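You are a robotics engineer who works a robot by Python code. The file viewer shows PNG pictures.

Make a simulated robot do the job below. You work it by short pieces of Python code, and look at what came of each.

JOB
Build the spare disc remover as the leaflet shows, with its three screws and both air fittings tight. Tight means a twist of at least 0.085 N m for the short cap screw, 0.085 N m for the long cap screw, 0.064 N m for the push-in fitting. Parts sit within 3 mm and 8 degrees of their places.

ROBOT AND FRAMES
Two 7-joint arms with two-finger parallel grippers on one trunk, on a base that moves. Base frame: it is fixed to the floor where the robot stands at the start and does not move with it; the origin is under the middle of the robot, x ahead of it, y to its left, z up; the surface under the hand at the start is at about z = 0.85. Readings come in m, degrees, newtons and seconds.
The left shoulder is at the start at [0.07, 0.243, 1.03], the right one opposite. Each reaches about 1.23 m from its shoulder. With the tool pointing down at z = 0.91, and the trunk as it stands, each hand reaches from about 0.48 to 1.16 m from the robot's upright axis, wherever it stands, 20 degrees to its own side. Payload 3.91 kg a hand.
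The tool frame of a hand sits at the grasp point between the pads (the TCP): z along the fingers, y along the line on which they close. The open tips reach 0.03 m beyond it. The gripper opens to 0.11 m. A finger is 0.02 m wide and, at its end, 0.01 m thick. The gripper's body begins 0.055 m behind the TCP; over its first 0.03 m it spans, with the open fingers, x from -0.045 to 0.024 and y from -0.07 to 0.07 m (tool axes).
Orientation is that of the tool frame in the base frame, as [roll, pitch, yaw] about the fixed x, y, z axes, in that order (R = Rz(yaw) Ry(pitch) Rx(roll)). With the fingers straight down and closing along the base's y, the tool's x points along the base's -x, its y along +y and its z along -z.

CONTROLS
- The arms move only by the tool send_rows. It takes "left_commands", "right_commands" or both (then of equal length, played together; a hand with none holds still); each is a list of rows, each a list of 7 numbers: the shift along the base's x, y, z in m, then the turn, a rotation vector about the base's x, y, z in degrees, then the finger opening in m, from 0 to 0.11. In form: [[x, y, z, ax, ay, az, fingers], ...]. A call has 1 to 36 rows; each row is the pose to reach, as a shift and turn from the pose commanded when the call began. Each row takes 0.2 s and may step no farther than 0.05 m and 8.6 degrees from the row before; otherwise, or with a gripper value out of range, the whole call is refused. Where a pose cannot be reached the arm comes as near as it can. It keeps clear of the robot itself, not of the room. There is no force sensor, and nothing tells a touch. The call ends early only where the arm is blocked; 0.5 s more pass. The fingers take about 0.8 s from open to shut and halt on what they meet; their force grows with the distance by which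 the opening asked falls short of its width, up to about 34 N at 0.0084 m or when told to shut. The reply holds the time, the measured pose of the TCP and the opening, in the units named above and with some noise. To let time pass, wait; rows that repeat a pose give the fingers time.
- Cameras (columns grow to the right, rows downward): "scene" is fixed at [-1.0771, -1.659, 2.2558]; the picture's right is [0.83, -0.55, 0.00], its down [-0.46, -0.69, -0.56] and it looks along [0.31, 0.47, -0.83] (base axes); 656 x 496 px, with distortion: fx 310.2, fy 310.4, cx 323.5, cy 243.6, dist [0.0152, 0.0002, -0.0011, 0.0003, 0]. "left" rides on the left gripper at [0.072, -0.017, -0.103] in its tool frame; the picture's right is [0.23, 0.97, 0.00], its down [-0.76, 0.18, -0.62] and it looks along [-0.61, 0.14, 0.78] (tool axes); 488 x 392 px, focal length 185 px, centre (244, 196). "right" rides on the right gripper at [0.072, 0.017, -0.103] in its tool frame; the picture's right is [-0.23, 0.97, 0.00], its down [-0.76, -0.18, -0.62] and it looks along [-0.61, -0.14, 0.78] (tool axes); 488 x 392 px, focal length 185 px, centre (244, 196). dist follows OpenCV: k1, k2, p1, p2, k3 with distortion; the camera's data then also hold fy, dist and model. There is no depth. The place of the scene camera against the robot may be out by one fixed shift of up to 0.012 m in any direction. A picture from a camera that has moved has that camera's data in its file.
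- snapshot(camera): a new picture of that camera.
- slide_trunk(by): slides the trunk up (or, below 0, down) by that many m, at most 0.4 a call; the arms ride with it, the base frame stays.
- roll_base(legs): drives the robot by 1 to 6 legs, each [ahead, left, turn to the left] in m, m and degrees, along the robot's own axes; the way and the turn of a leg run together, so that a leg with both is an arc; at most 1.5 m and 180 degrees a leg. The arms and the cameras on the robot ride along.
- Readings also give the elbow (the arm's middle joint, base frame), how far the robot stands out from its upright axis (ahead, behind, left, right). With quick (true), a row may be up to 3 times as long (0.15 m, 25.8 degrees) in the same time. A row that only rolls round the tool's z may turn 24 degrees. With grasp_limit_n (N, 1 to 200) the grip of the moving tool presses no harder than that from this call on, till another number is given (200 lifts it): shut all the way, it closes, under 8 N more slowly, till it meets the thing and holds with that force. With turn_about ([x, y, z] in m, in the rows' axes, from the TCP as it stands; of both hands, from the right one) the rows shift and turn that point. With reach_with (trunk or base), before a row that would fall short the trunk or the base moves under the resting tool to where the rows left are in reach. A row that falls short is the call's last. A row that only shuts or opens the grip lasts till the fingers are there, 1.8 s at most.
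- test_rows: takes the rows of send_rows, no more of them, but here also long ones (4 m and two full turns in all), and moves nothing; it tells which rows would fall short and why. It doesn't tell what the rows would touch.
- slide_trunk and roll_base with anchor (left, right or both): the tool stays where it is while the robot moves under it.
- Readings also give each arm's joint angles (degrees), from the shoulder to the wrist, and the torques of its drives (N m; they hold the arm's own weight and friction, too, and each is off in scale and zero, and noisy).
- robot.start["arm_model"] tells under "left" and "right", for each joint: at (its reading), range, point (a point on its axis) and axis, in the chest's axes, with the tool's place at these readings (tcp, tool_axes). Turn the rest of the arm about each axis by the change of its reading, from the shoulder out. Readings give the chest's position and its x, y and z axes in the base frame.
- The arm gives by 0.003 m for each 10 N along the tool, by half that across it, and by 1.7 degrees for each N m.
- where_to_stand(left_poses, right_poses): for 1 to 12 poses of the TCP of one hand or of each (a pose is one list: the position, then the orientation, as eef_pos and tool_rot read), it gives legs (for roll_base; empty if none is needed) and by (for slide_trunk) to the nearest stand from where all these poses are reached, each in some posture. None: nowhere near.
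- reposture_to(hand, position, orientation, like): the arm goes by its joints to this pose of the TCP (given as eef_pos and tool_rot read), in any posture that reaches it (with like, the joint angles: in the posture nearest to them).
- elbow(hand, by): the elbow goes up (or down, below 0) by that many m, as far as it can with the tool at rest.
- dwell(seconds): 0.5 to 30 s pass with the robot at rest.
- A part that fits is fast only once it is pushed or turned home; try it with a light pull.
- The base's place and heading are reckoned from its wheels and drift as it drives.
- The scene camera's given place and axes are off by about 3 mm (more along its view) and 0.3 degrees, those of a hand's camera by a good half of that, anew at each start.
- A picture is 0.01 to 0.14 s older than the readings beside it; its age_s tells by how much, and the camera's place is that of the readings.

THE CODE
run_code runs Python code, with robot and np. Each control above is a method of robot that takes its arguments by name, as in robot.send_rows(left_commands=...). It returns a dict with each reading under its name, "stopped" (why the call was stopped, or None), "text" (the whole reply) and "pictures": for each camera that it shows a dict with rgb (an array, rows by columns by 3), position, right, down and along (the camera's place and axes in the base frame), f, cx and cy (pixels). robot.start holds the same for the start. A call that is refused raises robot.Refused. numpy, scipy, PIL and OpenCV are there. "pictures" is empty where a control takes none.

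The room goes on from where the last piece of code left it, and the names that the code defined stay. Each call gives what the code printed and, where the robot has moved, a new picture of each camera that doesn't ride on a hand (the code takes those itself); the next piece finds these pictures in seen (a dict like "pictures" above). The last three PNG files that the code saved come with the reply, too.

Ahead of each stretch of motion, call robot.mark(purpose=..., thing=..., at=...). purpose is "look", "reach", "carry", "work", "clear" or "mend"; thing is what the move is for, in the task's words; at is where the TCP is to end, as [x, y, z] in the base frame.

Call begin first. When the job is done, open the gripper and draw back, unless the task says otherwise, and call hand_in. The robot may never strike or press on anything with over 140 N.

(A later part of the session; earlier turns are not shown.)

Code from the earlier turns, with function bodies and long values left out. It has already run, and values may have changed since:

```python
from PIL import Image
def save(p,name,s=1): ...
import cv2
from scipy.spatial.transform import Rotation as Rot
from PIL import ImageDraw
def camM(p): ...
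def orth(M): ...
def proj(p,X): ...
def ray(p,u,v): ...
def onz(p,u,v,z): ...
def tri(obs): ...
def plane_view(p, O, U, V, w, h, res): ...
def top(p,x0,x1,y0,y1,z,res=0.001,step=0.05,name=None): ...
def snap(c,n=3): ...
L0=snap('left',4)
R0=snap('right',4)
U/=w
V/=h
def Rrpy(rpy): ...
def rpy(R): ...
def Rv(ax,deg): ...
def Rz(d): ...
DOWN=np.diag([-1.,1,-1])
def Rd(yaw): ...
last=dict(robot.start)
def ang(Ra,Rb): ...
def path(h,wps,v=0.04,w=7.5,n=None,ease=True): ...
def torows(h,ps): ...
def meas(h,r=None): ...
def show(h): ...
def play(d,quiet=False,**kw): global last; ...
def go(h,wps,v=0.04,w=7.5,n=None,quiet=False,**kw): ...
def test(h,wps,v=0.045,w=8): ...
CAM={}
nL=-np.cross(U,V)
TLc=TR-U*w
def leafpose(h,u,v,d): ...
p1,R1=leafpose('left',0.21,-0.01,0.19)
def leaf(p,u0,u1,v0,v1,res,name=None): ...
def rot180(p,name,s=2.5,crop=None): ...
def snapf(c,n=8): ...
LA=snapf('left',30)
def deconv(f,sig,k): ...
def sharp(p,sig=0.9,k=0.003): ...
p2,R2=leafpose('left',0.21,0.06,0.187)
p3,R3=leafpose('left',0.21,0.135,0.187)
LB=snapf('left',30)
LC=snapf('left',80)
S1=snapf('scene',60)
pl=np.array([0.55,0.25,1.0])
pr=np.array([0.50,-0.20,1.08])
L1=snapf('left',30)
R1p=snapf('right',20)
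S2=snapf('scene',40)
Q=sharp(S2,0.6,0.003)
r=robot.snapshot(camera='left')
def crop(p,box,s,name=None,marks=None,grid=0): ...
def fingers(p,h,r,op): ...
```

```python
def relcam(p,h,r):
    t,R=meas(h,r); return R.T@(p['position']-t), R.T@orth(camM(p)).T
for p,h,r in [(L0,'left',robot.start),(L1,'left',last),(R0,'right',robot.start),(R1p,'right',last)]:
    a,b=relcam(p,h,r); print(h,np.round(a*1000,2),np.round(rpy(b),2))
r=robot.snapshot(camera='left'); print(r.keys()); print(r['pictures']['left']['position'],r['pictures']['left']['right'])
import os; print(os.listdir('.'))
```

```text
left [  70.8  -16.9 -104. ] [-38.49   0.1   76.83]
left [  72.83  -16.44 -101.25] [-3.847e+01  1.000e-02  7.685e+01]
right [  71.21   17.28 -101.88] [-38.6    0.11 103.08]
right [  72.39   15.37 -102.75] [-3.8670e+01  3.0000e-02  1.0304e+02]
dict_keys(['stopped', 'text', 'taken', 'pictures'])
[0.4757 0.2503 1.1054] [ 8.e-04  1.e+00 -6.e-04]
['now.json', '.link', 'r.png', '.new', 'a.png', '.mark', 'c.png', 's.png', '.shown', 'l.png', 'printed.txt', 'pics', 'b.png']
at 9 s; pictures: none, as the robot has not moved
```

```python
def tcp_from_cam(p,h):
    R=orth(camM(p)).T@CAM[h][1].T; return p['position']-R@CAM[h][0],R
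for p,h,c,Rc in [(L0,'left',np.array(robot.start['left_eef_pos']),DOWN),(LA,'left',p1,R1),(LB,'left',p2,R2),(LC,'left',p3,R3),(L1,'left',pl,Rd(-13)),(R0,'right',np.array(robot.start['right_eef_pos']),DOWN),(R1p,'right',pr,DOWN)]:
    t,R=tcp_from_cam(p,h); print(h,np.round((t-c)*1000,2),np.round(np.degrees(Rot.from_matrix(R@Rc.T).as_rotvec()),2))
```

```text
left [1.2 0.1 1. ] [0. 0. 0.]
left [-0.39  0.25  2.78] [-0.11 -0.08  0.14]
left [-2.65  1.17  2.77] [-0.17 -0.15  0.18]
left [-0.03 -0.23  3.1 ] [-0.2  -0.02  0.2 ]
left [-0.    0.14  2.63] [-0.13 -0.18 -0.22]
right [ 1.   0.4 -1. ] [0. 0. 0.]
right [-1.68  0.78  2.66] [-0.1   0.05  0.04]
at 9 s; pictures: none, as the robot has not moved
```

```python
from scipy.optimize import least_squares
from scipy import ndimage as ndi
def gray(p): 
    f=p['flt'] if 'flt' in p else p['rgb'].astype(np.float32)
    return f.mean(2).astype(np.float32)
def handmask(p,h,op=0.11,grow=4):
    m=np.zeros((392,488),np.uint8)
    t,R=tcp_from_cam(p,h)
    def hull(pts):
        uv=proj(p,t+np.array(pts)@R.T); cv2.fillConvexPoly(m,cv2.convexHull(np.round(uv).astype(np.int32)),1)
    for s in [-1,1]:
        hull([[x,s*(op/2+y),z] for x in(-.011,.011) for (y,z) in [(0,.031),(.011,.031),(.013,0),(.022,-.01),(.03,-.055),(0,-.055)]])
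    poly=np.array([[0,250],[45,225],[66,190],[98,190],[385,238],[430,290],[488,330],[488,392],[0,392]])
    if h=='right': poly[:,0]=488-poly[:,0]
    cv2.fillPoly(m,[poly.astype(np.int32)],1)
    m[:2]=1;m[:,:2]=1;m[:,-2:]=1
    return cv2.dilate(m,np.ones((2*grow+1,2*grow+1),np.uint8))
def rect(p,img,O,U_,V_,w,h,res,interp=cv2.INTER_CUBIC,bv=0):
    a,b=np.meshgrid(np.arange(int(w/res))*res,np.arange(int(h/res))*res)
    uv=proj(p,np.array(O)+a[...,None]*np.array(U_)+b[...,None]*np.array(V_)).astype(np.float32)
    return cv2.remap(img,uv[...,0],uv[...,1],interp,borderValue=bv)
def match_plane(pa,ma,pb,mb,O,U_,V_,w,h,res,win=14,srch=10,minc=0.85,step=16,hp=6):
    O,U_,V_=map(np.array,(O,U_,V_))
    A=rect(pa,gray(pa),O,U_,V_,w,h,res);B=rect(pb,gray(pb),O,U_,V_,w,h,res)
    MA=rect(pa,ma,O,U_,V_,w,h,res,cv2.INTER_NEAREST,1);MB=rect(pb,mb,O,U_,V_,w,h,res,cv2.INTER_NEAREST,1)
    f=lambda I:ndi.gaussian_filter(I,1.0)-ndi.gaussian_filter(I,hp)
    A=f(A);B=f(B); out=[]
    k=win+srch
    for r in range(k,A.shape[0]-k,step):
        for c in range(k,A.shape[1]-k,step):
            if MA[r-win-4:r+win+5,c-win-4:c+win+5].any() or MB[r-win-4:r+win+5,c-win-4:c+win+5].any(): continue
            T=A[r-win:r+win+1,c-win:c+win+1]
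            gy,gx=np.gradient(T); ev=np.linalg.eigvalsh([[np.mean(gx*gx),np.mean(gx*gy)],[np.mean(gx*gy),np.mean(gy*gy)]])
            if ev[0]<0.12*ev[1]: continue
            S=cv2.matchTemplate(B[r-k:r+k+1,c-k:c+k+1],T,cv2.TM_CCOEFF_NORMED)
            i,j=np.unravel_index(S.argmax(),S.shape)
            if S[i,j]<minc or min(i,j)==0 or max(i,j)==2*srch: continue
            s=S[i-1:i+2,j-1:j+2].astype(float); g=np.array([s[1,2]-s[1,0],s[2,1]-s[0,1]])/2
            H=np.array([[s[1,2]+s[1,0]-2*s[1,1],(s[2,2]+s[0,0]-s[0,2]-s[2,0])/4],[0,s[2,1]+s[0,1]-2*s[1,1]]]);H[1,0]=H[0,1]
            d=-np.linalg.solve(H,g)
            if np.abs(d).max()>1: continue
            out.append([*proj(pa,O+U_*c*res+V_*r*res),*proj(pb,O+U_*(c+j-srch+d[0])*res+V_*(r+i-srch+d[1])*res)])
    return np.array(out)
ims=[LA,LB,LC]; ms=[handmask(p,'left') for p in ims]
M={(i,j):match_plane(ims[i],ms[i],ims[j],ms[j],TLc,U,V,0.42,0.3,0.0007,srch=14) for i,j in [(0,1),(1,2),(0,2)]}
print({k:len(v) for k,v in M.items()})
def adj(p,d):
    q=dict(p); Rr=Rot.from_rotvec(np.radians(d[3:6])).as_matrix()
    q['position']=p['position']+np.array(d[:3])/1000
    Mx=orth(camM(p))@Rr.T
    q['right'],q['down'],q['along']=Mx; return q
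def rays(p,uv):
    d=np.c_[(uv[:,0]-p['cx'])/p['f'],(uv[:,1]-p['cy'])/p['f'],np.ones(len(uv))]@orth(camM(p)); return d
def res(x):
    q=[adj(ims[i],x[6*i:6*i+6]) for i in range(3)]
    n=nL+U*x[19]+V*x[20]; O=TLc+nL*x[18]/1000; r=[]
    for (i,j),m in M.items():
        if len(m)==0: continue
        d=rays(q[i],m[:,:2]); X=q[i]['position']+d*(((O-q[i]['position'])@n)/(d@n))[:,None]
        r.append(((proj(q[j],X)-m[:,2:])/0.1).ravel())
    r.append(x[:18]/np.tile([1,1,1,.1,.1,.1],3))
    return np.concatenate(r)
s=least_squares(res,np.zeros(21),loss='soft_l1'); print(np.round(s.x[:18].reshape(3,6),2),s.x[18:],np.std(s.fun[:-18])*0.1)
for i,(c,Rc) in enumerate([(p1,R1),(p2,R2),(p3,R3)]):
    t,R=tcp_from_cam(adj(ims[i],s.x[6*i:6*i+6]),'left'); print(np.round((t-c)*1000,2),np.round(np.degrees(Rot.from_matrix(R@Rc.T).as_rotvec()),2))
```

```text
{(0, 1): 196, (1, 2): 172, (0, 2): 52}
[[ 0.07 -0.18 -0.21 -0.06  0.01  0.03]
 [ 0.51 -0.69 -0.02  0.    0.02 -0.01]
 [-0.62  1.11  0.23  0.04 -0.03 -0.02]] [-2.93704114e+00 -2.85650120e-03 -1.77648944e-02] 0.14645563886551025
[-0.31  0.07  2.58] [-0.16 -0.07  0.17]
[-2.16  0.47  2.72] [-0.16 -0.14  0.17]
[-0.62  0.89  3.37] [-0.16 -0.05  0.18]
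at 9 s; pictures: none, as the robot has not moved
```

```python
def nomcam(h):
    s=1 if h=='left' else -1
    Rn=Rrpy([-38.5,0,90-13.15*s])
    return dict(position=np.array([0.072,-0.017*s,-0.103]),right=Rn[:,0],down=Rn[:,1],along=Rn[:,2],f=184.8,cx=243.5,cy=195.5)
def fl(op=0.11): return [np.array([[0.01,s*op/2,-0.03],[0.01,s*op/2,0.03],[-0.01,s*op/2,0.03],[-0.01,s*op/2,-0.03]]) for s in(-1,1)]
def hcat(ims,name):
    W=sum(i.width for i in ims)+6*len(ims);H=max(i.height for i in ims);o=Image.new('RGB',(W,H));x=0
    for i in ims:o.paste(i,(x,0));x+=i.width+6
    o.save(name)
def bright(p,g=0.6):
    q=dict(p); q['rgb']=(255*(p['rgb']/255.)**g).astype(np.uint8); return q
QL=bright(sharp(L1,0.9,0.005)); QR=bright(R1p)
ml=[proj(nomcam('left'),f) for f in fl()]; mr=[proj(nomcam('right'),f) for f in fl()]
hcat([crop(QL,(135,130,185,200),14,None,ml,5),crop(QL,(295,160,345,230),14,None,ml,5)],'l.png')
hcat([crop(QR,(143,160,193,230),14,None,mr,5),crop(QR,(303,130,353,200),14,None,mr,5)],'r.png')
print(ml,mr)
```

```text
[array([[137.77288301, 185.23960052],
       [174.19968345, 138.12906843],
       [174.19523729, 161.79430847],
       [142.11930296, 214.22808403]]), array([[342.15574641, 221.26178146],
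       [311.65201442, 167.8459972 ],
       [301.48619368, 187.06617555],
       [324.75128993, 242.66001804]])] [array([[144.84425359, 221.26178146],
       [175.34798558, 167.8459972 ],
       [185.51380632, 187.06617555],
       [162.24871007, 242.66001804]]), array([[349.22711699, 185.23960052],
       [312.80031655, 138.12906843],
       [312.80476271, 161.79430847],
       [344.88069704, 214.22808403]])]
at 9 s; pictures: l.png, r.png
```

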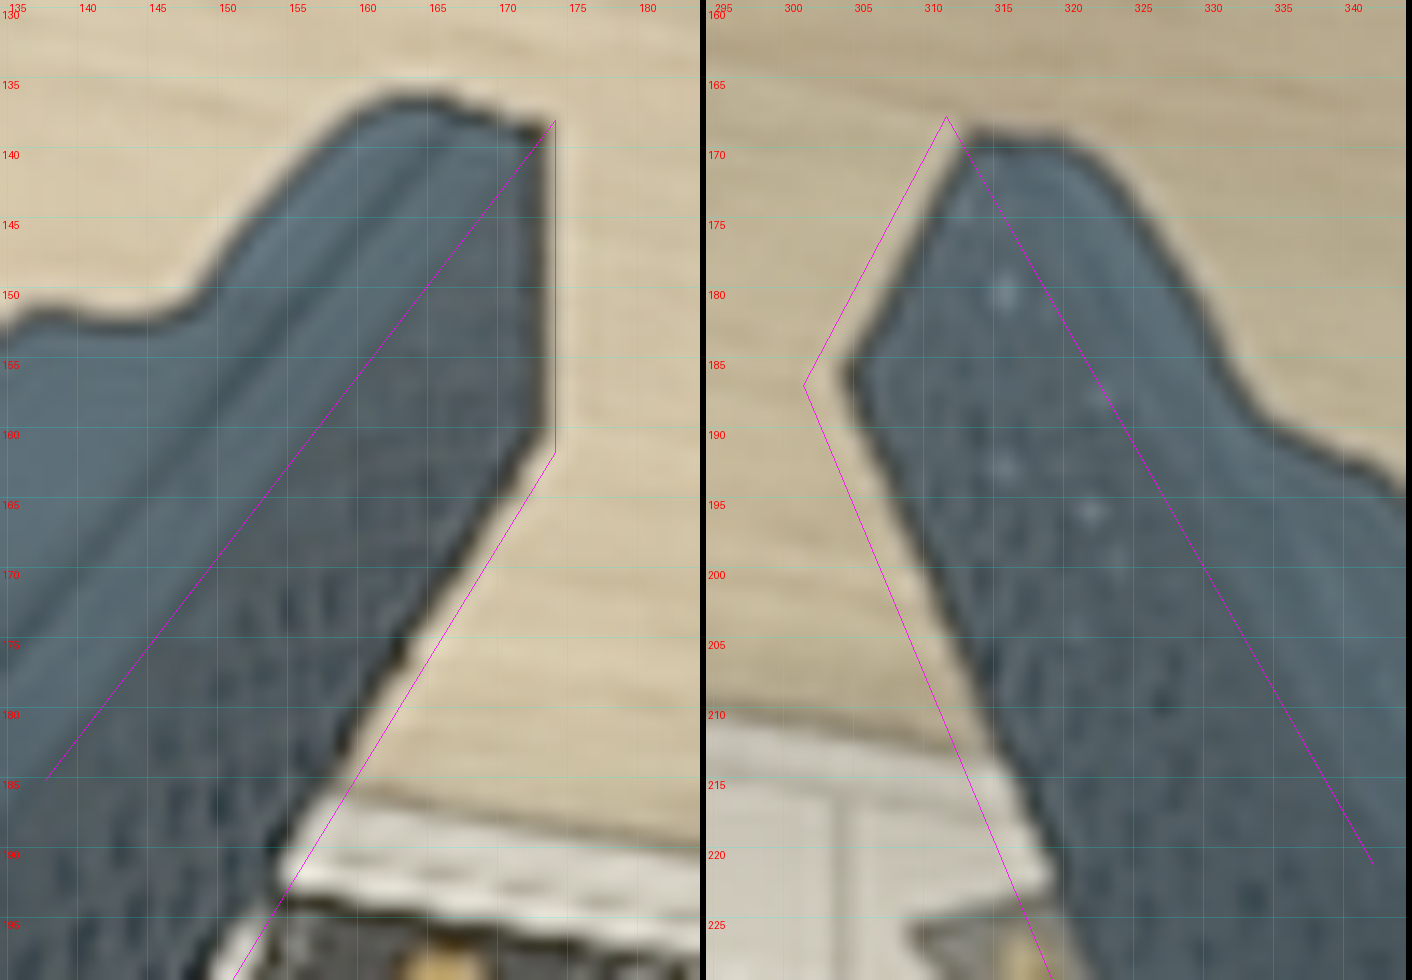

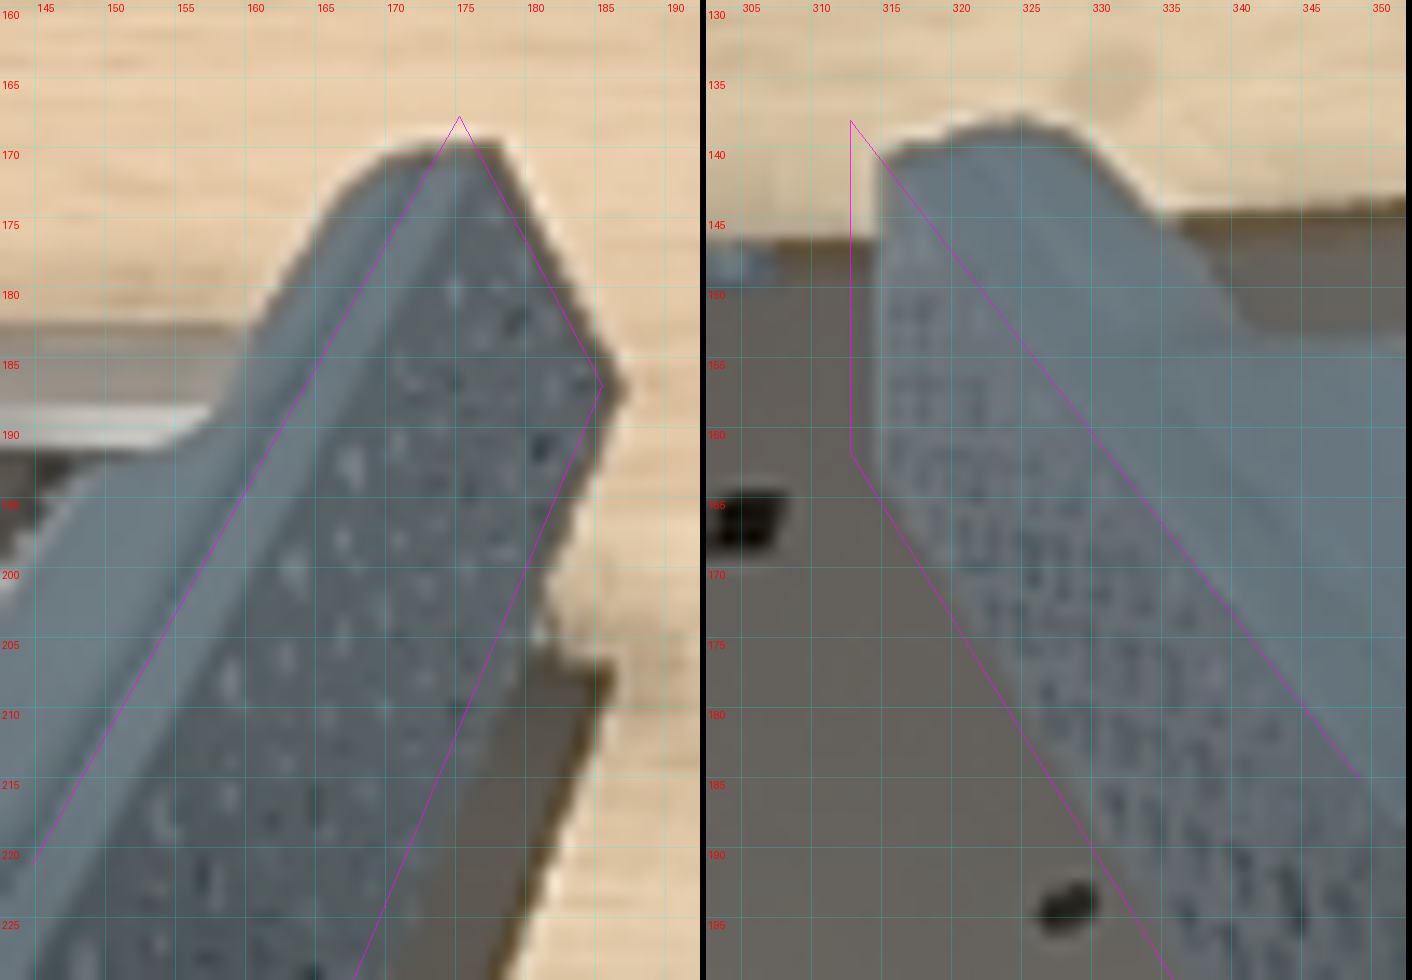

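```python
for h in ['left','right']:
    n_=nomcam(h); CAM[h]=(n_['position'],orth(camM(n_)).T)
HE={'left':np.zeros(6),'right':np.zeros(6)}
PICS={}
def reg(name,p,h,r=None):
    t,R=tcp_from_cam(p,h)
    if r is not None:
        t2,R2_=meas(h,r); t=(t+t2)/2; R=orth(R+R2_); p['op']=r[h+'_opening']; p['sig']=0.5
    else: p['op']=0.11; p['sig']=0.7
    p['h']=h;p['t0']=t;p['R0']=R;p['d']=np.zeros(6);p['name']=name
    if 'flt' not in p: p['flt']=p['rgb'].astype(np.float32)
    p['raw']=p['flt']
    p['rgb']=deconv(p['flt'],0.9,0.004) if h=='left' else p['rgb']
    PICS[name]=p; upd(p); return p
def rv(d): return Rot.from_rotvec(np.radians(d)).as_matrix()
def toolcam(h,he=None):
    he=HE[h] if he is None else he
    return CAM[h][0]+he[:3]/1000, rv(he[3:6])@CAM[h][1]
def upd(p):
    p['t']=p['t0']+p['d'][:3]/1000; p['R']=rv(p['d'][3:])@p['R0']
    c,Rc=toolcam(p['h']); p['position']=p['t']+p['R']@c
    p['right'],p['down'],p['along']=(p['R']@Rc).T; p['cx']=243.5;p['cy']=195.5
def tcam(p):
    c,Rc=toolcam(p['h']); q=dict(p); q['position']=c; q['right'],q['down'],q['along']=Rc.T; return q
reg('L0',L0,'left',robot.start);reg('R0',R0,'right',robot.start);reg('L1',L1,'left',last);reg('R1',R1p,'right',last)
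reg('LA',LA,'left');reg('LB',LB,'left');reg('LC',LC,'left')
ims=[top(bright(p),0.58,0.85,-0.22,0.02,0.862,res=0.0005,step=0.02) for p in [L0,L1,LA]]
hcat(ims,'l.png')
hcat([top(bright(p),0.58,0.85,-0.22,0.02,0.862,res=0.0005,step=0.02) for p in [R0,R1p,LC]],'r.png')
```

```text
at 9 s; pictures: l.png, r.png
```

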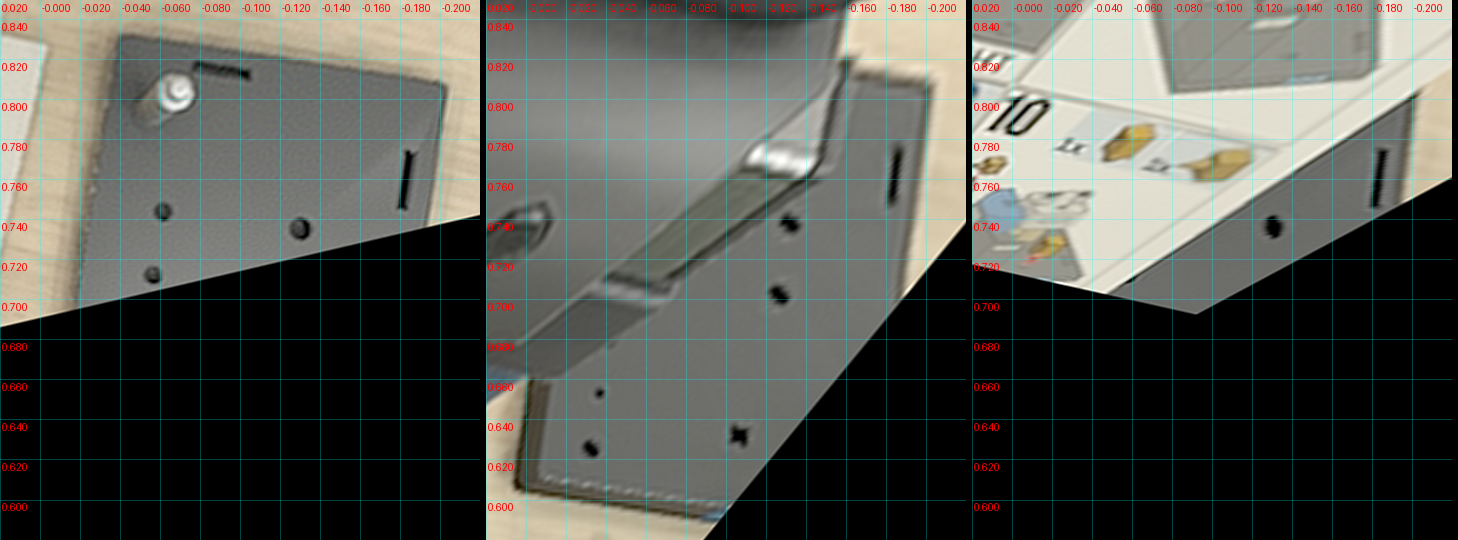

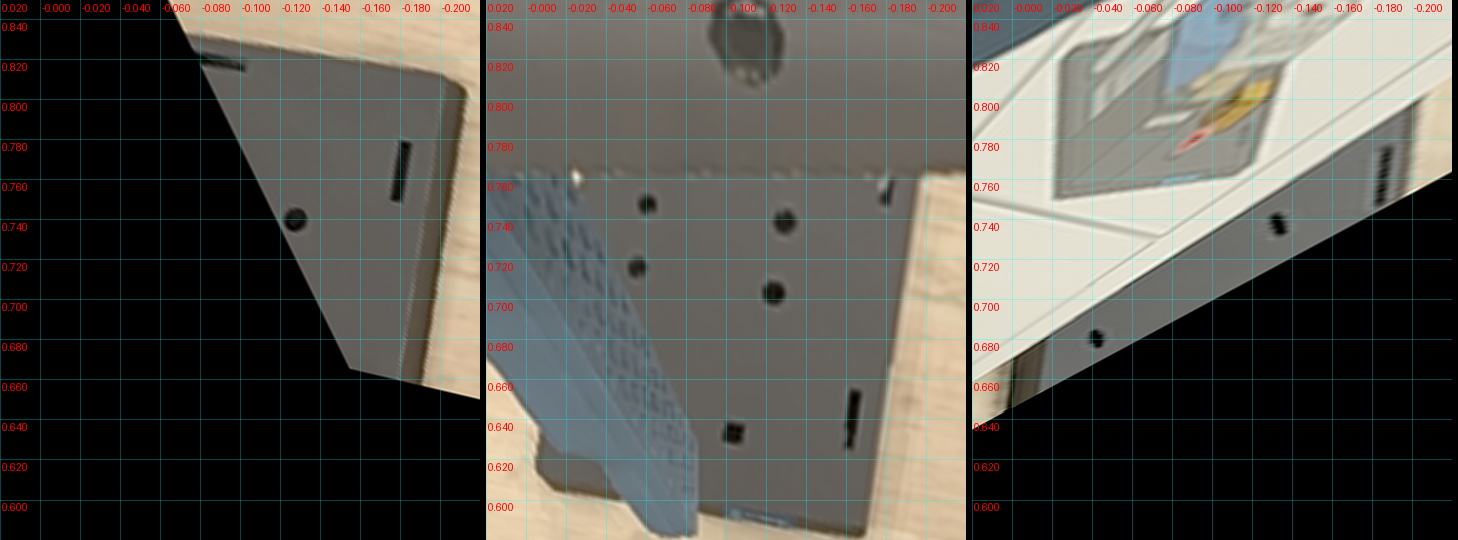

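```python
ZP=0.863; ZT=0.85
LM={k:np.array([x,y,ZP]) for k,(x,y) in dict(H1=(0.746,-0.0415),H2=(0.714,-0.036),H3=(0.680,-0.022),H4=(0.6535,-0.017),H5=(0.626,-0.012),S1=(0.737,-0.110),S2=(0.703,-0.104),Q=(0.633,-0.084),W1=(0.762,-0.163),W2=(0.640,-0.143),W3=(0.816,-0.071)).items()}
PLATE=list(LM)
PY=-9.5 # plate yaw
SHAPE={k:(0.0045,0.0045,0) for k in PLATE}; SHAPE.update(H4=(0.003,0.003,0),S1=(.0055,.0055,0),S2=(.0055,.0055,0),Q=(.0065,.0065,0),W1=(.016,.003,1),W2=(.016,.003,1),W3=(.003,.016,1))
def blob(p,X,shape,sign=-1,it=4,marg=None,ch=None):
    X=np.array(X,float); a,b,box=shape; res=0.00025
    ex=Rz(PY)[:,0];ey=Rz(PY)[:,1]
    pxm=np.linalg.norm(X-p['position'])/185
    if marg is None: marg=max(0.0015,(2.2 if p['h']=='left' else 1.5)*pxm)
    g=gray(p) if ch is None else ch
    for i in range(it):
        m=marg*(1.8 if i==0 else 1)
        A,B=np.meshgrid(np.arange(-(a+m+.002),a+m+.002,res),np.arange(-(b+m+.002),b+m+.002,res))
        uv=proj(p,X+A[...,None]*ex+B[...,None]*ey).astype(np.float32)
        I=cv2.remap(g,uv[...,0],uv[...,1],cv2.INTER_LINEAR,borderMode=cv2.BORDER_REPLICATE)*sign
        ins=((abs(A)<a+m)&(abs(B)<b+m)) if box else (np.hypot(A,B)<a+m)
        ring=~ins if box else (~ins&(np.hypot(A,B)<a+m+.002))
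        bg=np.median(I[ring]); pk=np.percentile(I[ins],90)-bg
        if pk<=0: return None
        w=np.clip((I-bg)/pk-0.2,0,0.45)*ins
        X=X+ex*(w*A).sum()/w.sum()+ey*(w*B).sum()/w.sum()
    area=((I-bg>pk/2)&ins).sum()*res**2
    return X,proj(p,X),2*np.sqrt(area/np.pi),np.std(I[ring])/pk
OBS={}
def observe(p,keys,verbose=True,shift=np.zeros(3)):
    for k in keys:
        b=blob(p,LM[k]+shift,SHAPE[k])
        if b is None: print(k,'none'); continue
        OBS[(p['name'],k)]=b[1]
        if verbose: print(p['name'],k,np.round((b[0]-LM[k])[:2]*1000,1),'dia %.1f q %.2f'%(b[2]*1000,b[3]))
for n,ks in dict(L0='H1 H2 S1 W1 W3',L1='H4 H5 Q S1 S2 W1',LA='S1 W1',LC='S1 H3',R0='S1 W1',R1='H1 H2 S1 S2 Q W2').items(): observe(PICS[n],ks.split())
FING={'left':[(173.6,138.6),(173.6,160.7),(312.9,168.6),(303.7,186.3)],'right':[(178.2,169.5),(187.3,187.3),(314.7,140.6),(314.5,162.5)]}
MATCH={}  # (a,b,plane)->array
for (i,j),m in M.items(): MATCH[(['LA','LB','LC'][i],['LA','LB','LC'][j],'leaf')]=m[::4]
for a,b in [('L0','LA'),('L0','LB'),('R1','LC'),('R1','LB'),('L1','LC')]:
    m=match_plane(PICS[a],handmask(PICS[a],PICS[a]['h']),PICS[b],handmask(PICS[b],PICS[b]['h']),TLc-nL*0.003,U,V,0.42,0.3,0.001,srch=10,minc=0.8); print(a,b,len(m))
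    if len(m): MATCH[(a,b,'leaf')]=m
for a,b in [('L0','R0'),('L1','R1'),('R0','R1'),('L1','LC')]:
    m=match_plane(PICS[a],handmask(PICS[a],PICS[a]['h']),PICS[b],handmask(PICS[b],PICS[b]['h']),[1.1,0.5,0.85],[0,-1,0],[-1,0,0],1.3,0.8,0.0015,srch=6,minc=0.85); print(a,b,len(m), [np.round(onz(PICS[a],*x[:2],0.85)[:2],2) for x in m])
```

```text
L0 H1 [20.   6.6] dia 11.7 q 1.10
L0 H2 [12.2 14.4] dia 10.6 q 1.58
L0 S1 [25.5 -1.4] dia 12.2 q 1.02
L0 W1 [41.1 -4. ] dia 19.0 q 5.97
L0 W3 [ -1.  -19.2] dia 15.3 q 0.69
L1 H4 [-0.4 12.3] dia 12.7 q 0.78
L1 H5 [ 1.6 11.1] dia 15.2 q 0.78
L1 Q [-17.  -8.] dia 11.0 q 1.98
L1 S1 [1.5 0.3] dia 13.0 q 0.40
L1 S2 [-10.2  21.4] dia 16.5 q 0.59
L1 W1 [-31.7   6.7] dia 18.6 q 1.38
LA S1 [ 2.5 -4.4] dia 11.6 q 26.27
LA W1 [2.2 6.1] dia 18.3 q 23.18
LC S1 [-12.5   8.1] dia 15.4 q 21.29
LC H3 [-8.2 11.7] dia 12.4 q 2.08
R0 S1 [15.6 -2.9] dia 15.1 q 1.09
R0 W1 [-38.3   4.3] dia 14.6 q 0.75
R1 H1 [-11.5  -5.7] dia 12.1 q 0.92
R1 H2 [-0.5  4.8] dia 8.6 q 0.57
R1 S1 [-16.1  14.6] dia 9.8 q 0.88
R1 S2 [-18.3   4.8] dia 10.4 q 0.94
R1 Q [ -0.6 -16.9] dia 7.6 q 0.52
R1 W2 [-49.8   9.4] dia 8.6 q 7.51
L0 LA 108
L0 LB 40
R1 LC 1
R1 LB 1
L1 LC 0
L0 R0 13 [array([ 0.88, -0.2 ]), array([ 0.85, -0.13]), array([ 0.85, -0.15]), array([ 0.85, -0.18]), array([ 0.85, -0.2 ]), array([ 0.85, -0.23]), array([ 0.83, -0.2 ]), array([ 0.83, -0.23]), array([ 0.83, -0.25]), array([ 0.81, -0.2 ]), array([ 0.81, -0.23]), array([ 0.81, -0.25]), array([ 0.81, -0.27])]
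L1 R1 1 [array([0.57, 0.01])]
R0 R1 14 [array([ 0.64, -0.73]), array([ 0.64, -0.75]), array([ 0.61, -0.61]), array([ 0.61, -0.63]), array([ 0.61, -0.66]), array([ 0.61, -0.68]), array([ 0.61, -0.71]), array([ 0.61, -0.73]), array([ 0.61, -0.75]), array([ 0.59, -0.66]), array([ 0.59, -0.68]), array([ 0.59, -0.71]), array([ 0.59, -0.73]), array([ 0.59, -0.75])]
L1 LC 0 []
at 9 s; pictures: none, as the robot has not moved
```

```python
for k in PLATE: LM[k][1]-=0.02
OBS={}
for n,ks in dict(L0='H1 H2 S1 W1 W3',L1='H4 H5 Q S1 S2 W1',LA='S1',LC='S1 H3',R0='S1 W1',R1='H1 H2 S1 S2 Q W2').items(): observe(PICS[n],ks.split())
for a,b in [('L0','R0'),('R0','R1')]:
    MATCH[(a,b,'table')]=match_plane(PICS[a],handmask(PICS[a],PICS[a]['h']),PICS[b],handmask(PICS[b],PICS[b]['h']),[1.1,0.5,0.85],[0,-1,0],[-1,0,0],1.3,0.8,0.0015,srch=6,minc=0.85)
m=MATCH[('L0','R0','table')]; MATCH[('L0','R0','table')]=np.array([x for x in m if onz(L0,*x[:2],0.85)[0]>0.845 or onz(L0,*x[:2],0.85)[1]<-0.24])
del MATCH[('R1','LC','leaf')],MATCH[('R1','LB','leaf')]
MATCH[('L0','LA','leaf')]=MATCH[('L0','LA','leaf')][::3]
GL=dict(zp=ZP,zt=ZT,tip=0.03,hw=0.0093,l0=-0.003,l1=0.,l2=0.)
SIG={}
def BA(names=None,verbose=True,fixHE=False):
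    global ZP,ZT
    names=names or [n for n in PICS if any(k[0]==n for k in OBS) or any(n in k[:2] for k in MATCH)]
    lms=sorted({k[1] for k in OBS if k[0] in names}); gk=list(GL)
    obs={n:[k[1] for k in OBS if k[0]==n] for n in names}
    x0=np.concatenate([HE['left'],HE['right'],[GL[k]*1000 for k in gk]]+[PICS[n]['d'] for n in names]+[LM[k]*1000 for k in lms])
    o1=12+len(gk); o2=o1+6*len(names)
    def unpack(x):
        HE['left']=x[:6].copy();HE['right']=x[6:12].copy()
        for i,k in enumerate(gk): GL[k]=x[12+i]/1000
        for i,n in enumerate(names): PICS[n]['d']=x[o1+6*i:o1+6*i+6].copy(); upd(PICS[n])
        for i,k in enumerate(lms): LM[k]=x[o2+3*i:o2+3*i+3]/1000
    def f(x,rep=False):
        unpack(x); r=[]
        for h in HE:
            r.append(HE[h]/[1.3,1.3,1.3,.15,.15,.15])
            X=np.array([[sx*GL['hw'],sy*0.055,GL['tip']] for sy in(-1,1) for sx in(1,-1)])
            e=proj(tcam(dict(h=h,f=184.8,cx=243.5,cy=195.5)),X)-FING[h]; r.append(e.ravel()/0.25)
            if rep: print('fing',h,np.round(e.ravel(),2))
        r.append([(GL['tip']-.03)/.0005,(GL['zt']-.85)/.01,GL['l0']/.02,GL['l1']/.1,GL['l2']/.1])
        for n in names:
            p=PICS[n]; r.append(p['d']/([p['sig']]*3+[.08]*3))
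            if obs[n]:
                e=proj(p,np.array([LM[k] for k in obs[n]]))-np.array([OBS[(n,k)] for k in obs[n]])
                r.append((e/np.array([SIG.get(k,0.2) for k in obs[n]])[:,None]).ravel())
                if rep and verbose>1: print(n,np.round(p['d'],2),{k:np.round(v,2).tolist() for k,v in zip(obs[n],e)})
        r.append([(LM[k][2]-GL['zp'])/0.00005 for k in lms if k in PLATE])
        for (a,b,pl_),m in MATCH.items():
            if a not in names or b not in names or len(m)==0: continue
            if pl_=='leaf': n=nL+U*GL['l1']+V*GL['l2'];O=TLc+nL*GL['l0']
            else: n=np.array([0,0,1.]);O=n*GL['zt']
            pa=PICS[a]; d=rays(pa,m[:,:2]); X=pa['position']+d*(((O-pa['position'])@n)/(d@n))[:,None]
            e=proj(PICS[b],X)-m[:,2:]; r.append(e.ravel()/0.3)
            if rep and verbose>1: print(a,b,pl_,len(m),'rms %.2f'%np.sqrt(np.mean(e**2)))
        return np.concatenate(r)
    s=least_squares(f,x0,loss='soft_l1',f_scale=2,x_scale=1.0,diff_step=None,max_nfev=30)
    f(s.x,True)
    ZP=GL['zp'];ZT=GL['zt']
    try: sd=np.sqrt(np.diag(np.linalg.pinv(s.jac.T@s.jac)))
    except: sd=np.zeros(len(s.x))
    print('HE',{h:np.round(v,2) for h,v in HE.items()},'sd',np.round(sd[:12],2)); print({k:round(v*1000,2) for k,v in GL.items()},np.round(sd[12:o1],2))
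    if verbose:
        for i,k in enumerate(lms): print(k,np.round(LM[k]*1000,1),np.round(sd[o2+3*i:o2+3*i+3],2))
    for p in PICS.values(): upd(p)
BA(verbose=2)
```

```text
L0 H1 [-1.7  0.3] dia 9.5 q 0.06
L0 H2 [-1.4 -0.1] dia 9.3 q 0.07
L0 S1 [-1.3  0. ] dia 11.3 q 0.04
L0 W1 [-1.9  0.5] dia 14.3 q 0.07
L0 W3 [-1.   0.8] dia 15.3 q 0.67
L1 H4 [-0.5  1.6] dia 7.1 q 0.02
L1 H5 [-1.  1.] dia 9.1 q 0.01
L1 Q [-1.4 -1. ] dia 10.9 q 0.03
L1 S1 [6.3 4.4] dia 15.8 q 0.38
L1 S2 [-1.3 -0.8] dia 11.2 q 0.02
L1 W1 [-0.3  0.3] dia 16.9 q 0.28
LA S1 [-0.3  0.5] dia 11.0 q 0.02
LC S1 [ 0.4 -1.1] dia 11.2 q 0.03
LC H3 [0.6 1.2] dia 9.0 q 0.03
R0 S1 [3.  1.5] dia 11.7 q 0.02
R0 W1 [2.1 1.9] dia 15.3 q 0.02
R1 H1 [1.  0.7] dia 9.2 q 0.01
R1 H2 [1.5 0.1] dia 9.5 q 0.03
R1 S1 [1.1 0.5] dia 11.2 q 0.03
R1 S2 [-0.3  0.2] dia 11.4 q 0.03
R1 Q [0.  0.2] dia 11.0 q 0.01
R1 W2 [0.5 0. ] dia 14.1 q 0.03
fing left [ 0.05 -0.05  0.13  0.04  0.12 -0.11 -0.31  0.17]
fing right [-0.06  0.16 -0.03 -0.08 -0.02  0.1   0.01 -0.22]
L0 [ 0.27 -0.34  0.17  0.02 -0.02  0.04] {'H1': [0.03, -0.02], 'H2': [-0.01, -0.02], 'S1': [0.1, 0.16], 'W1': [-0.16, -0.18], 'W3': [0.0, -0.0]}
R0 [-0.06 -0.   -0.11  0.01  0.03 -0.02] {'S1': [0.03, 0.17], 'W1': [0.01, 0.0]}
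L1 [-0.19 -0.3  -0.   -0.01  0.02 -0.03] {'H4': [-0.0, -0.0], 'H5': [-0.0, -0.0], 'Q': [0.02, 0.09], 'S1': [-3.87, -1.77], 'S2': [0.04, 0.05], 'W1': [0.35, 0.22]}
R1 [ 0.09  0.28  0.2  -0.01 -0.04  0.03] {'H1': [-0.03, 0.06], 'H2': [0.04, 0.06], 'S1': [0.19, 0.12], 'S2': [-0.06, -0.1], 'Q': [-0.04, -0.13], 'W2': [0.0, -0.0]}
LA [-0.27  0.12 -0.53 -0.08 -0.    0.02] {'S1': [0.09, -0.06]}
LC [-0.36  1.33  0.28  0.04 -0.02 -0.02] {'S1': [-0.02, -0.03], 'H3': [0.0, -0.0]}
LA LB leaf 49 rms 0.11
LB LC leaf 43 rms 0.23
LA LC leaf 13 rms 0.20
L0 LA leaf 36 rms 0.26
L0 LB leaf 40 rms 0.33
L0 R0 table 9 rms 0.13
R0 R1 table 14 rms 0.09
HE {'left': array([-1.1 , -0.08,  1.94,  0.02, -0.12,  0.07]), 'right': array([ 1.5 , -1.27, -0.39,  0.08,  0.01, -0.08])} sd [0.28 0.27 0.52 0.08 0.1  0.07 0.29 0.25 0.53 0.07 0.1  0.07]
{'zp': np.float64(862.66), 'zt': np.float64(846.99), 'tip': np.float64(29.72), 'hw': np.float64(9.22), 'l0': np.float64(-4.68), 'l1': np.float64(-4.2), 'l2': np.float64(-16.5)} [0.76 0.85 0.46 0.08 0.75 1.58 1.88]
H1 [746.5 -61.4 862.7] [0.58 0.46 0.76]
H2 [714.9 -56.4 862.7] [0.57 0.45 0.76]
H3 [681.6 -39.4 862.7] [0.58 0.71 0.76]
H4 [653.1 -35.3 862.7] [0.67 0.6  0.76]
H5 [625.2 -30.9 862.7] [0.62 0.59 0.76]
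Q [ 631.8 -104.8  862.7] [0.56 0.5  0.76]
S1 [ 738.1 -129.8  862.7] [0.59 0.48 0.76]
S2 [ 701.8 -124.8  862.7] [0.66 0.52 0.76]
W1 [ 762.1 -182.6  862.7] [0.62 0.5  0.76]
W2 [ 639.8 -164.   862.7] [0.68 0.55 0.76]
W3 [817.  -90.4 862.7] [0.65 0.55 0.76]
at 9 s; pictures: none, as the robot has not moved
```

```python
del OBS[('L1','S1')],OBS[('L1','W1')],OBS[('L0','W3')]
PY=-8.6
crop(L1,(135,85,305,160),9,'l.png',None,5)
crop(L1,(0,45,150,125),10,'a.png',None,5)
crop(R1p,(330,40,488,115),9,'r.png',None,5)
n=nL+U*GL['l1']+V*GL['l2'];O=TLc+nL*GL['l0']
def onplane(p,u,v,O,n):
    d=ray(p,u,v); return p['position']+d*((O-p['position'])@n)/(d@n)
print('leaflet TR',onplane(LA,487.5-1350/3,259.5-222/3,O,n),'TL',onplane(LA,487.5-152/3,259.5-214/3,O,n),'BR',onplane(LC,469.5-1537/3.5,199.5-597/3.5,O,n),'BL',onplane(LC,469.5-82/3.5,199.5-580/3.5,O,n))
print('stand',onz(L0,585/2.5,250/2.5,ZT))
q=tcam(L1)
for u,v in [(64,255),(418,290),(100,199),(383,242),(60,260),(0,318),(412,297),(487,385)]: print((u,v),np.round(onplane(q,u,v,np.array([0.024,0,0]),np.array([1.,0,0]))*1000))
```

```text
leaflet TR [0.79006773 0.00598301 1.11309835] TL [0.88444244 0.41296098 1.11338912] BR [0.64497271 0.04111594 0.85299242] BL [0.7394046  0.44718023 0.85373927]
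stand [ 8.31345378e-01 -6.95648380e-04  8.46989779e-01]
(64, 255) [ 24. -50. -76.]
(418, 290) [ 24.  52. -73.]
(100, 199) [ 24. -53. -56.]
(383, 242) [ 24.  52. -54.]
(60, 260) [ 24. -50. -77.]
(0, 318) [ 24. -51. -89.]
(412, 297) [ 24.  47. -76.]
(487, 385) [ 24.  52. -95.]
at 9 s; pictures: l.png, a.png, r.png
```

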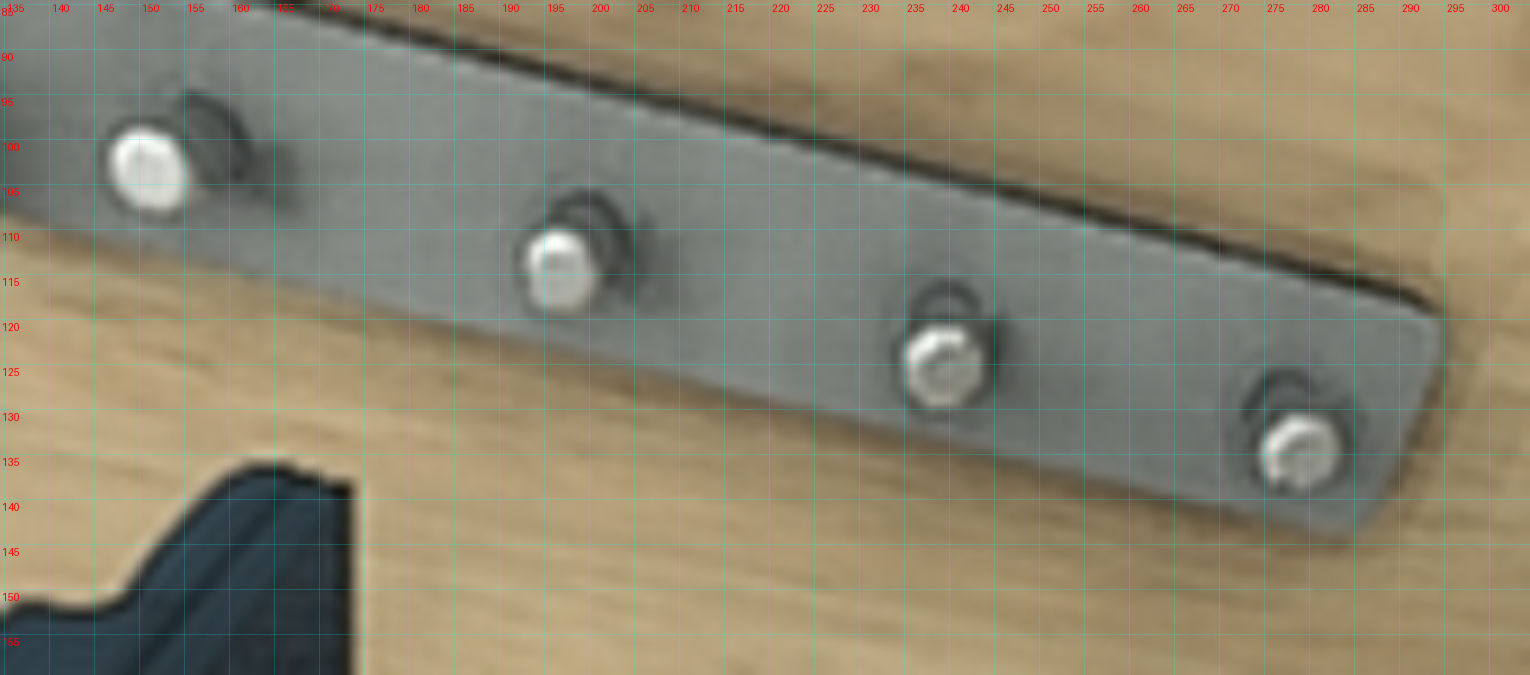

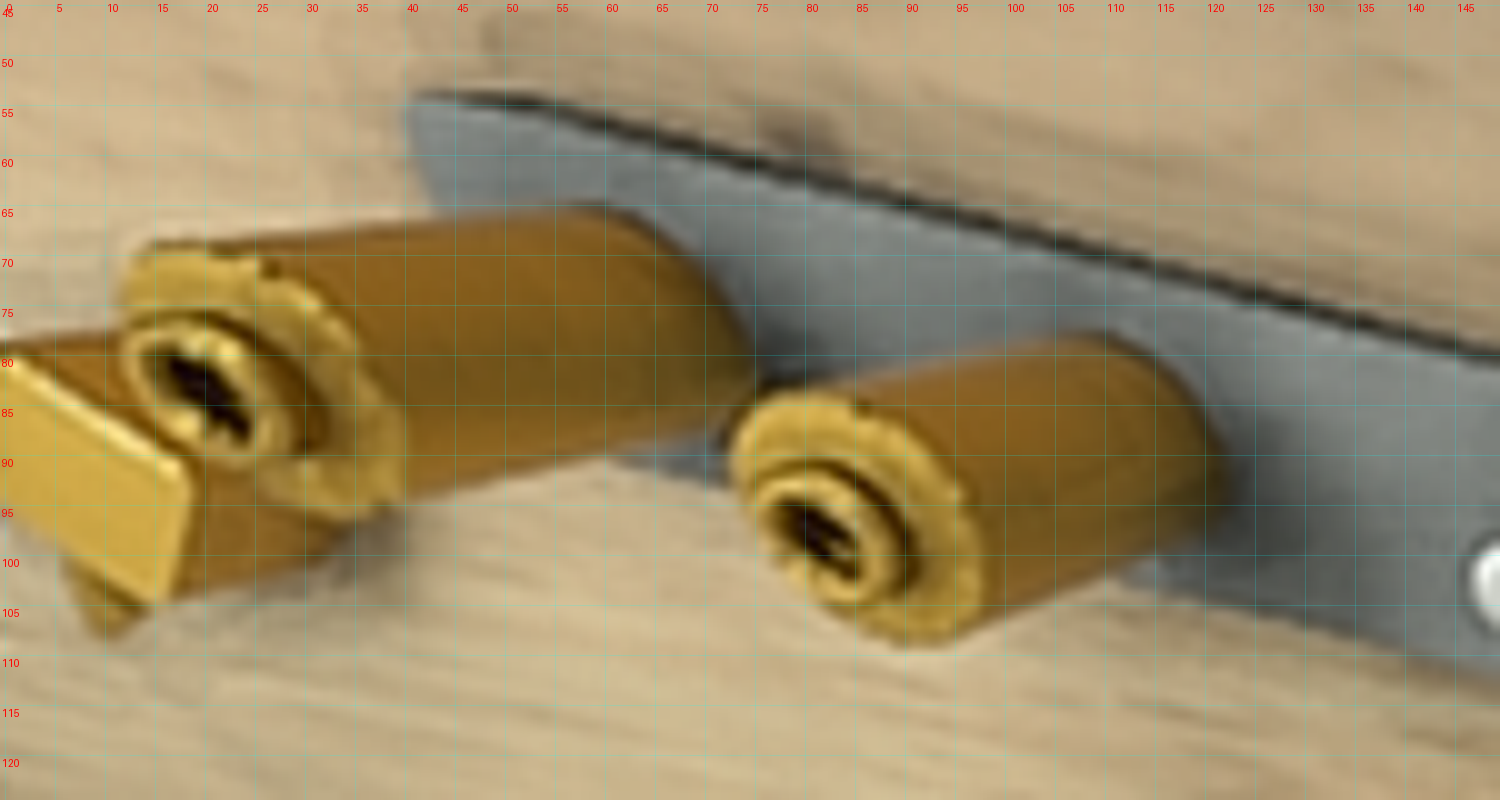

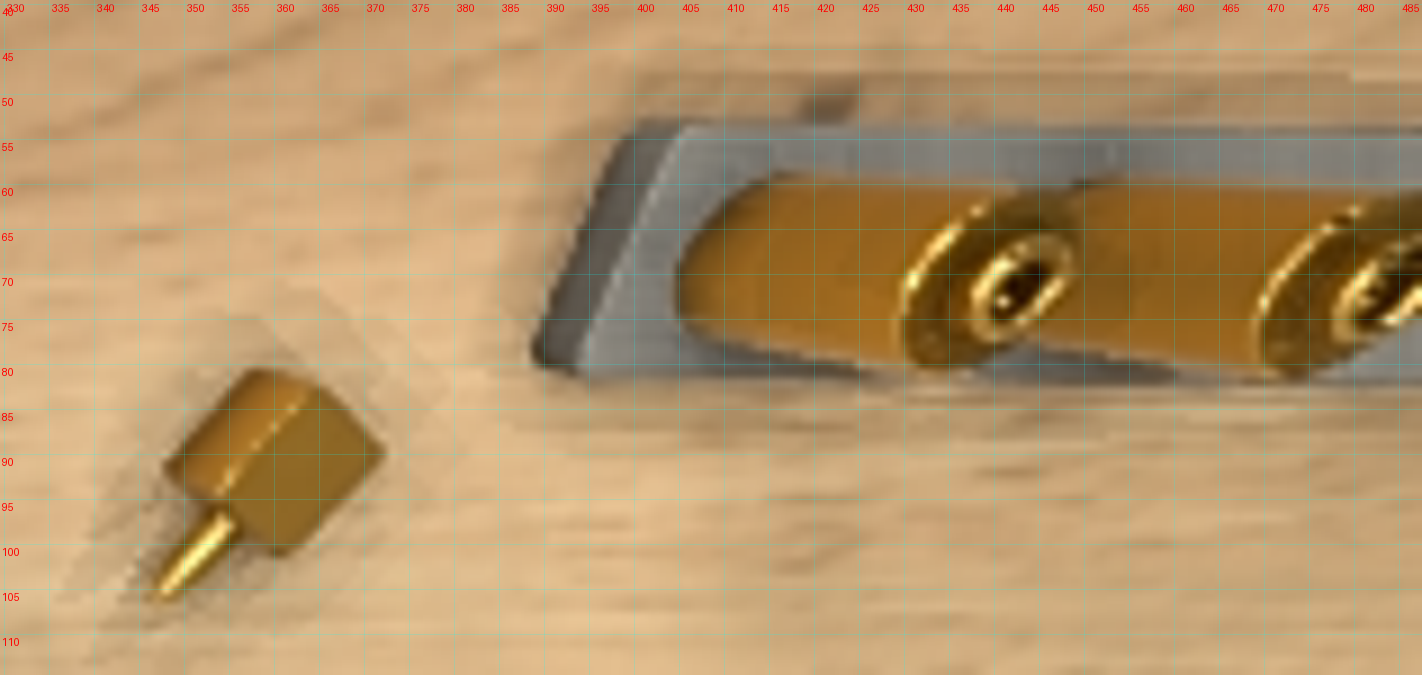

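```python
print(tri([(L1,20.3,84.2),(R1p,443,71.3)]),tri([(L1,81.7,98.5),(R1p,483.5,71.5)]))
def height(p,base,topuv,zb):
    B=onz(p,*base,zb); d=ray(p,*topuv); o=p['position']; t=((B-o)[:2]@d[:2])/(d[:2]@d[:2]); return B,o+d*t
print(height(R1p,(388.3,79),(393,81),ZT))
print('knot',tri([(L1,79.5,58.5),(R1p,421.5,51.5)]))
zr=0.857
for b,t in zip([(157.5,99.5),(199.7,110.2),(239.7,120),(277.3,130)],[(151.2,103.5),(196.7,114.7),(239.3,125.2),(279.0,134.8)]):
    print(np.round(height(L1,b,t,zr),4))
```

```text
(array([0.50176193, 0.05021819, 0.91419542]), [array([-0.3, -0.6]), array([-0.1,  0.5])]) (array([0.51329242, 0.09862577, 0.91414397]), [array([-0.2, -0.7]), array([-0.2,  0.5])])
(array([0.51206665, 0.0288262 , 0.84698978]), array([0.5131605 , 0.02836892, 0.85984714]))
knot (array([0.48619519, 0.06611754, 0.84840569]), [array([-0.1, -0.3]), array([-0.1,  0.2])])
[[0.5262 0.1446 0.857 ]
 [0.5264 0.1446 0.8768]]
[[0.5385 0.1939 0.857 ]
 [0.5386 0.194  0.8764]]
[[0.5505 0.2438 0.857 ]
 [0.5504 0.2437 0.8774]]
[[0.5635 0.2939 0.857 ]
 [0.5636 0.2936 0.874 ]]
at 9 s; pictures: none, as the robot has not moved
```

```python
def P6(p,R): return [*map(float,p),*map(float,rpy(R))]
lp=[P6([0.563,0.293,0.90],Rd(-13)),P6([0.502,0.05,0.92],Rd(-13)),P6([0.7465,-0.061,0.90],Rd(-8.6)),P6([1.04,0.3,0.95],Rd(0)),P6([0.98,0.0,0.89],Rd(0))]
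rp=[P6([0.44,-0.28,0.9],Rd(0)),P6([0.385,-0.5,0.97],Rd(0)),P6([0.72,-0.127,1.05],Rd(0)),P6([0.93,-0.14,0.89],Rd(0))]
print(robot.where_to_stand(left_poses=lp,right_poses=rp))
AM=robot.start['arm_model']
def fk(h,q,r=None):
    r=r or last; m=AM[h]; T=np.eye(4); pts=[]
    for i in range(7):
        pt=np.array(m['point'][i]); pts.append((T@np.r_[pt,1])[:3])
        Rr=Rv(m['axis'][i],q[i]-m['at'][i]); A=np.eye(4);A[:3,:3]=Rr;A[:3,3]=pt-Rr@pt; T=T@A
    pts.append((T@np.r_[m['tcp'],1])[:3]); C=np.array(r['chest axes']).T
    return np.array(pts)@C.T+r['chest position'], C@T[:3,:3]@np.array(m['tool_axes']).T
print(np.round(fk('left',last['left_joint angles'])[0],3))
def leafdist(X):
    TRc=np.array([0.79,0.006,1.113]);Uu=np.array([0.0944,0.407,0]);Vv=np.array([-0.145,0.035,-0.260])
    X=np.atleast_2d(X)-TRc; a=np.clip(X@Uu/(Uu@Uu),0,1);b=np.clip(X@Vv/(Vv@Vv),0,1)
    return np.linalg.norm(X-a[:,None]*Uu-b[:,None]*Vv,axis=1)
def armclear(h='left'):
    pts,_=fk(h,last[h+'_joint angles']); seg=lambda a,b:a+np.linspace(0,1,30)[:,None]*(b-a)
    print('leaflet to forearm axis %.3f, hand axis %.3f'%(leafdist(seg(pts[3],pts[5])).min(),leafdist(seg(pts[5],pts[7])).min()))
armclear()
```

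```text
{'stopped': None, 'text': 'legs: [[0.15, 0.0, 0.0], [0.0, 0.0, -15.0]]\nby: 0.4', 'legs': [[0.15, 0.0, 0.0], [0.0, 0.0, -15.0]], 'by': 0.4, 'pictures': {}}
[[0.066 0.16  1.031]
 [0.066 0.246 1.03 ]
 [0.138 0.39  1.055]
 [0.337 0.707 1.124]
 [0.423 0.571 1.156]
 [0.538 0.255 1.199]
 [0.539 0.255 1.144]
 [0.54  0.254 1.009]]
leaflet to forearm axis 0.305, hand axis 0.208
at 9 s; pictures: scene
```

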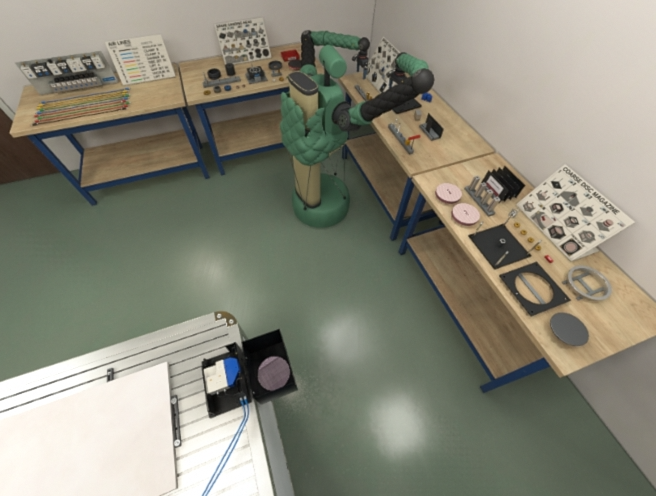

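```python
for p in lp: print(p[:3],robot.where_to_stand(left_poses=[p])['text'].replace('\n',' '))
for p in rp: print(p[:3],robot.where_to_stand(right_poses=[p])['text'].replace('\n',' '))
print(robot.where_to_stand(left_poses=lp[:3],right_poses=rp)['text'])
for p in [P6([0.98,0.0,0.89],Rd(0)),P6([0.563,0.293,0.90],Rd(0))]: print(p[:3],robot.where_to_stand(right_poses=[p])['text'].replace('\n',' '))
```

```text
[0.563, 0.293, 0.9] legs: [] by: 0.0
[0.502, 0.05, 0.92] legs: [] by: 0.0
[0.7465, -0.061, 0.9] legs: [] by: 0.0
[1.04, 0.3, 0.95] legs: [[0.15, 0.0, 0.0]] by: 0.0
[0.98, 0.0, 0.89] legs: [[0.15, 0.0, 0.0]] by: 0.0
[0.44, -0.28, 0.9] legs: [] by: -0.1
[0.385, -0.5, 0.97] legs: [] by: 0.0
[0.72, -0.127, 1.05] legs: [] by: 0.0
[0.93, -0.14, 0.89] legs: [[0.075, 0.0, 0.0]] by: 0.0
legs: [[0.075, 0.0, 0.0]]
by: -0.2
[0.98, 0.0, 0.89] legs: [[0.15, 0.0, 0.0]] by: 0.0
[0.563, 0.293, 0.9] legs: [] by: 0.2
at 9 s; pictures: scene
```

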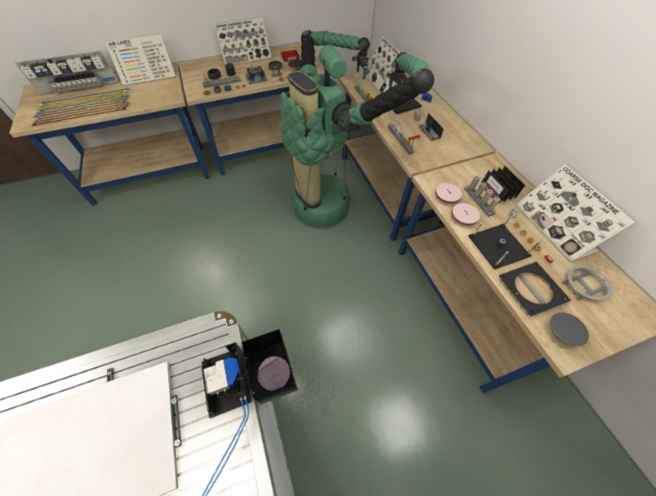

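```python
robot.mark(purpose='reach',thing='dowel pin',at=[0.5635,0.2937,0.90])
last=robot.slide_trunk(by=0.2,anchor='both'); print(last['text'])
show('left');show('right')
```

```text
clock: 12.1
left_eef_pos: [0.5503, 0.2509, 1.0019]
left_tool_rot: [-179.9, 0.2, 166.9]
left_opening: 0.1098
left_joint angles: [95.4, 63.2, -100.3, 134.6, -92.5, 84.2, -121.8]
left_joint torques: [45.99, -0.33, 17.64, 0.2, 0.07, -0.19, 0.25]
left_elbow: [0.345, 0.7083, 1.2463]
right_eef_pos: [0.4986, -0.1974, 1.0826]
right_tool_rot: [-180.0, -0.2, 179.9]
right_opening: 0.11
right_joint angles: [-34.1, 139.3, 33.7, 140.2, 109.4, -53.8, 72.6]
right_joint torques: [29.22, 13.68, 8.36, -2.94, 0.53, 0.06, 0.28]
right_elbow: [0.3349, -0.5827, 1.5594]
trunk travel left (down, up): [-0.675, 0.265]
robot x, y, heading: [0.0009, -0.0022, 0.2]
stands out: [0.604, 0.27, 0.791, 0.674]
chest position: [0.0104, 0.0003, 1.2264]
chest axes: [[1.0, 0.0, -0.0074], [0.0, 1.0, -0.0009], [0.0074, 0.0009, 1.0]]
left pos [0.5503 0.2509 1.0019] err mm [0.3 0.9 1.9] rot err [-0.1 -0.2 -0.1] open 0.1098 q [95.4, 63.2, -100.3, 134.6, -92.5, 84.2, -121.8] t 12.1
right pos [ 0.4986 -0.1974  1.0826] err mm [-1.4  2.6  2.6] rot err [ 0.   0.2 -0.1] open 0.11 q [-34.1, 139.3, 33.7, 140.2, 109.4, -53.8, 72.6] t 12.1
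at 12 s; pictures: scene
```

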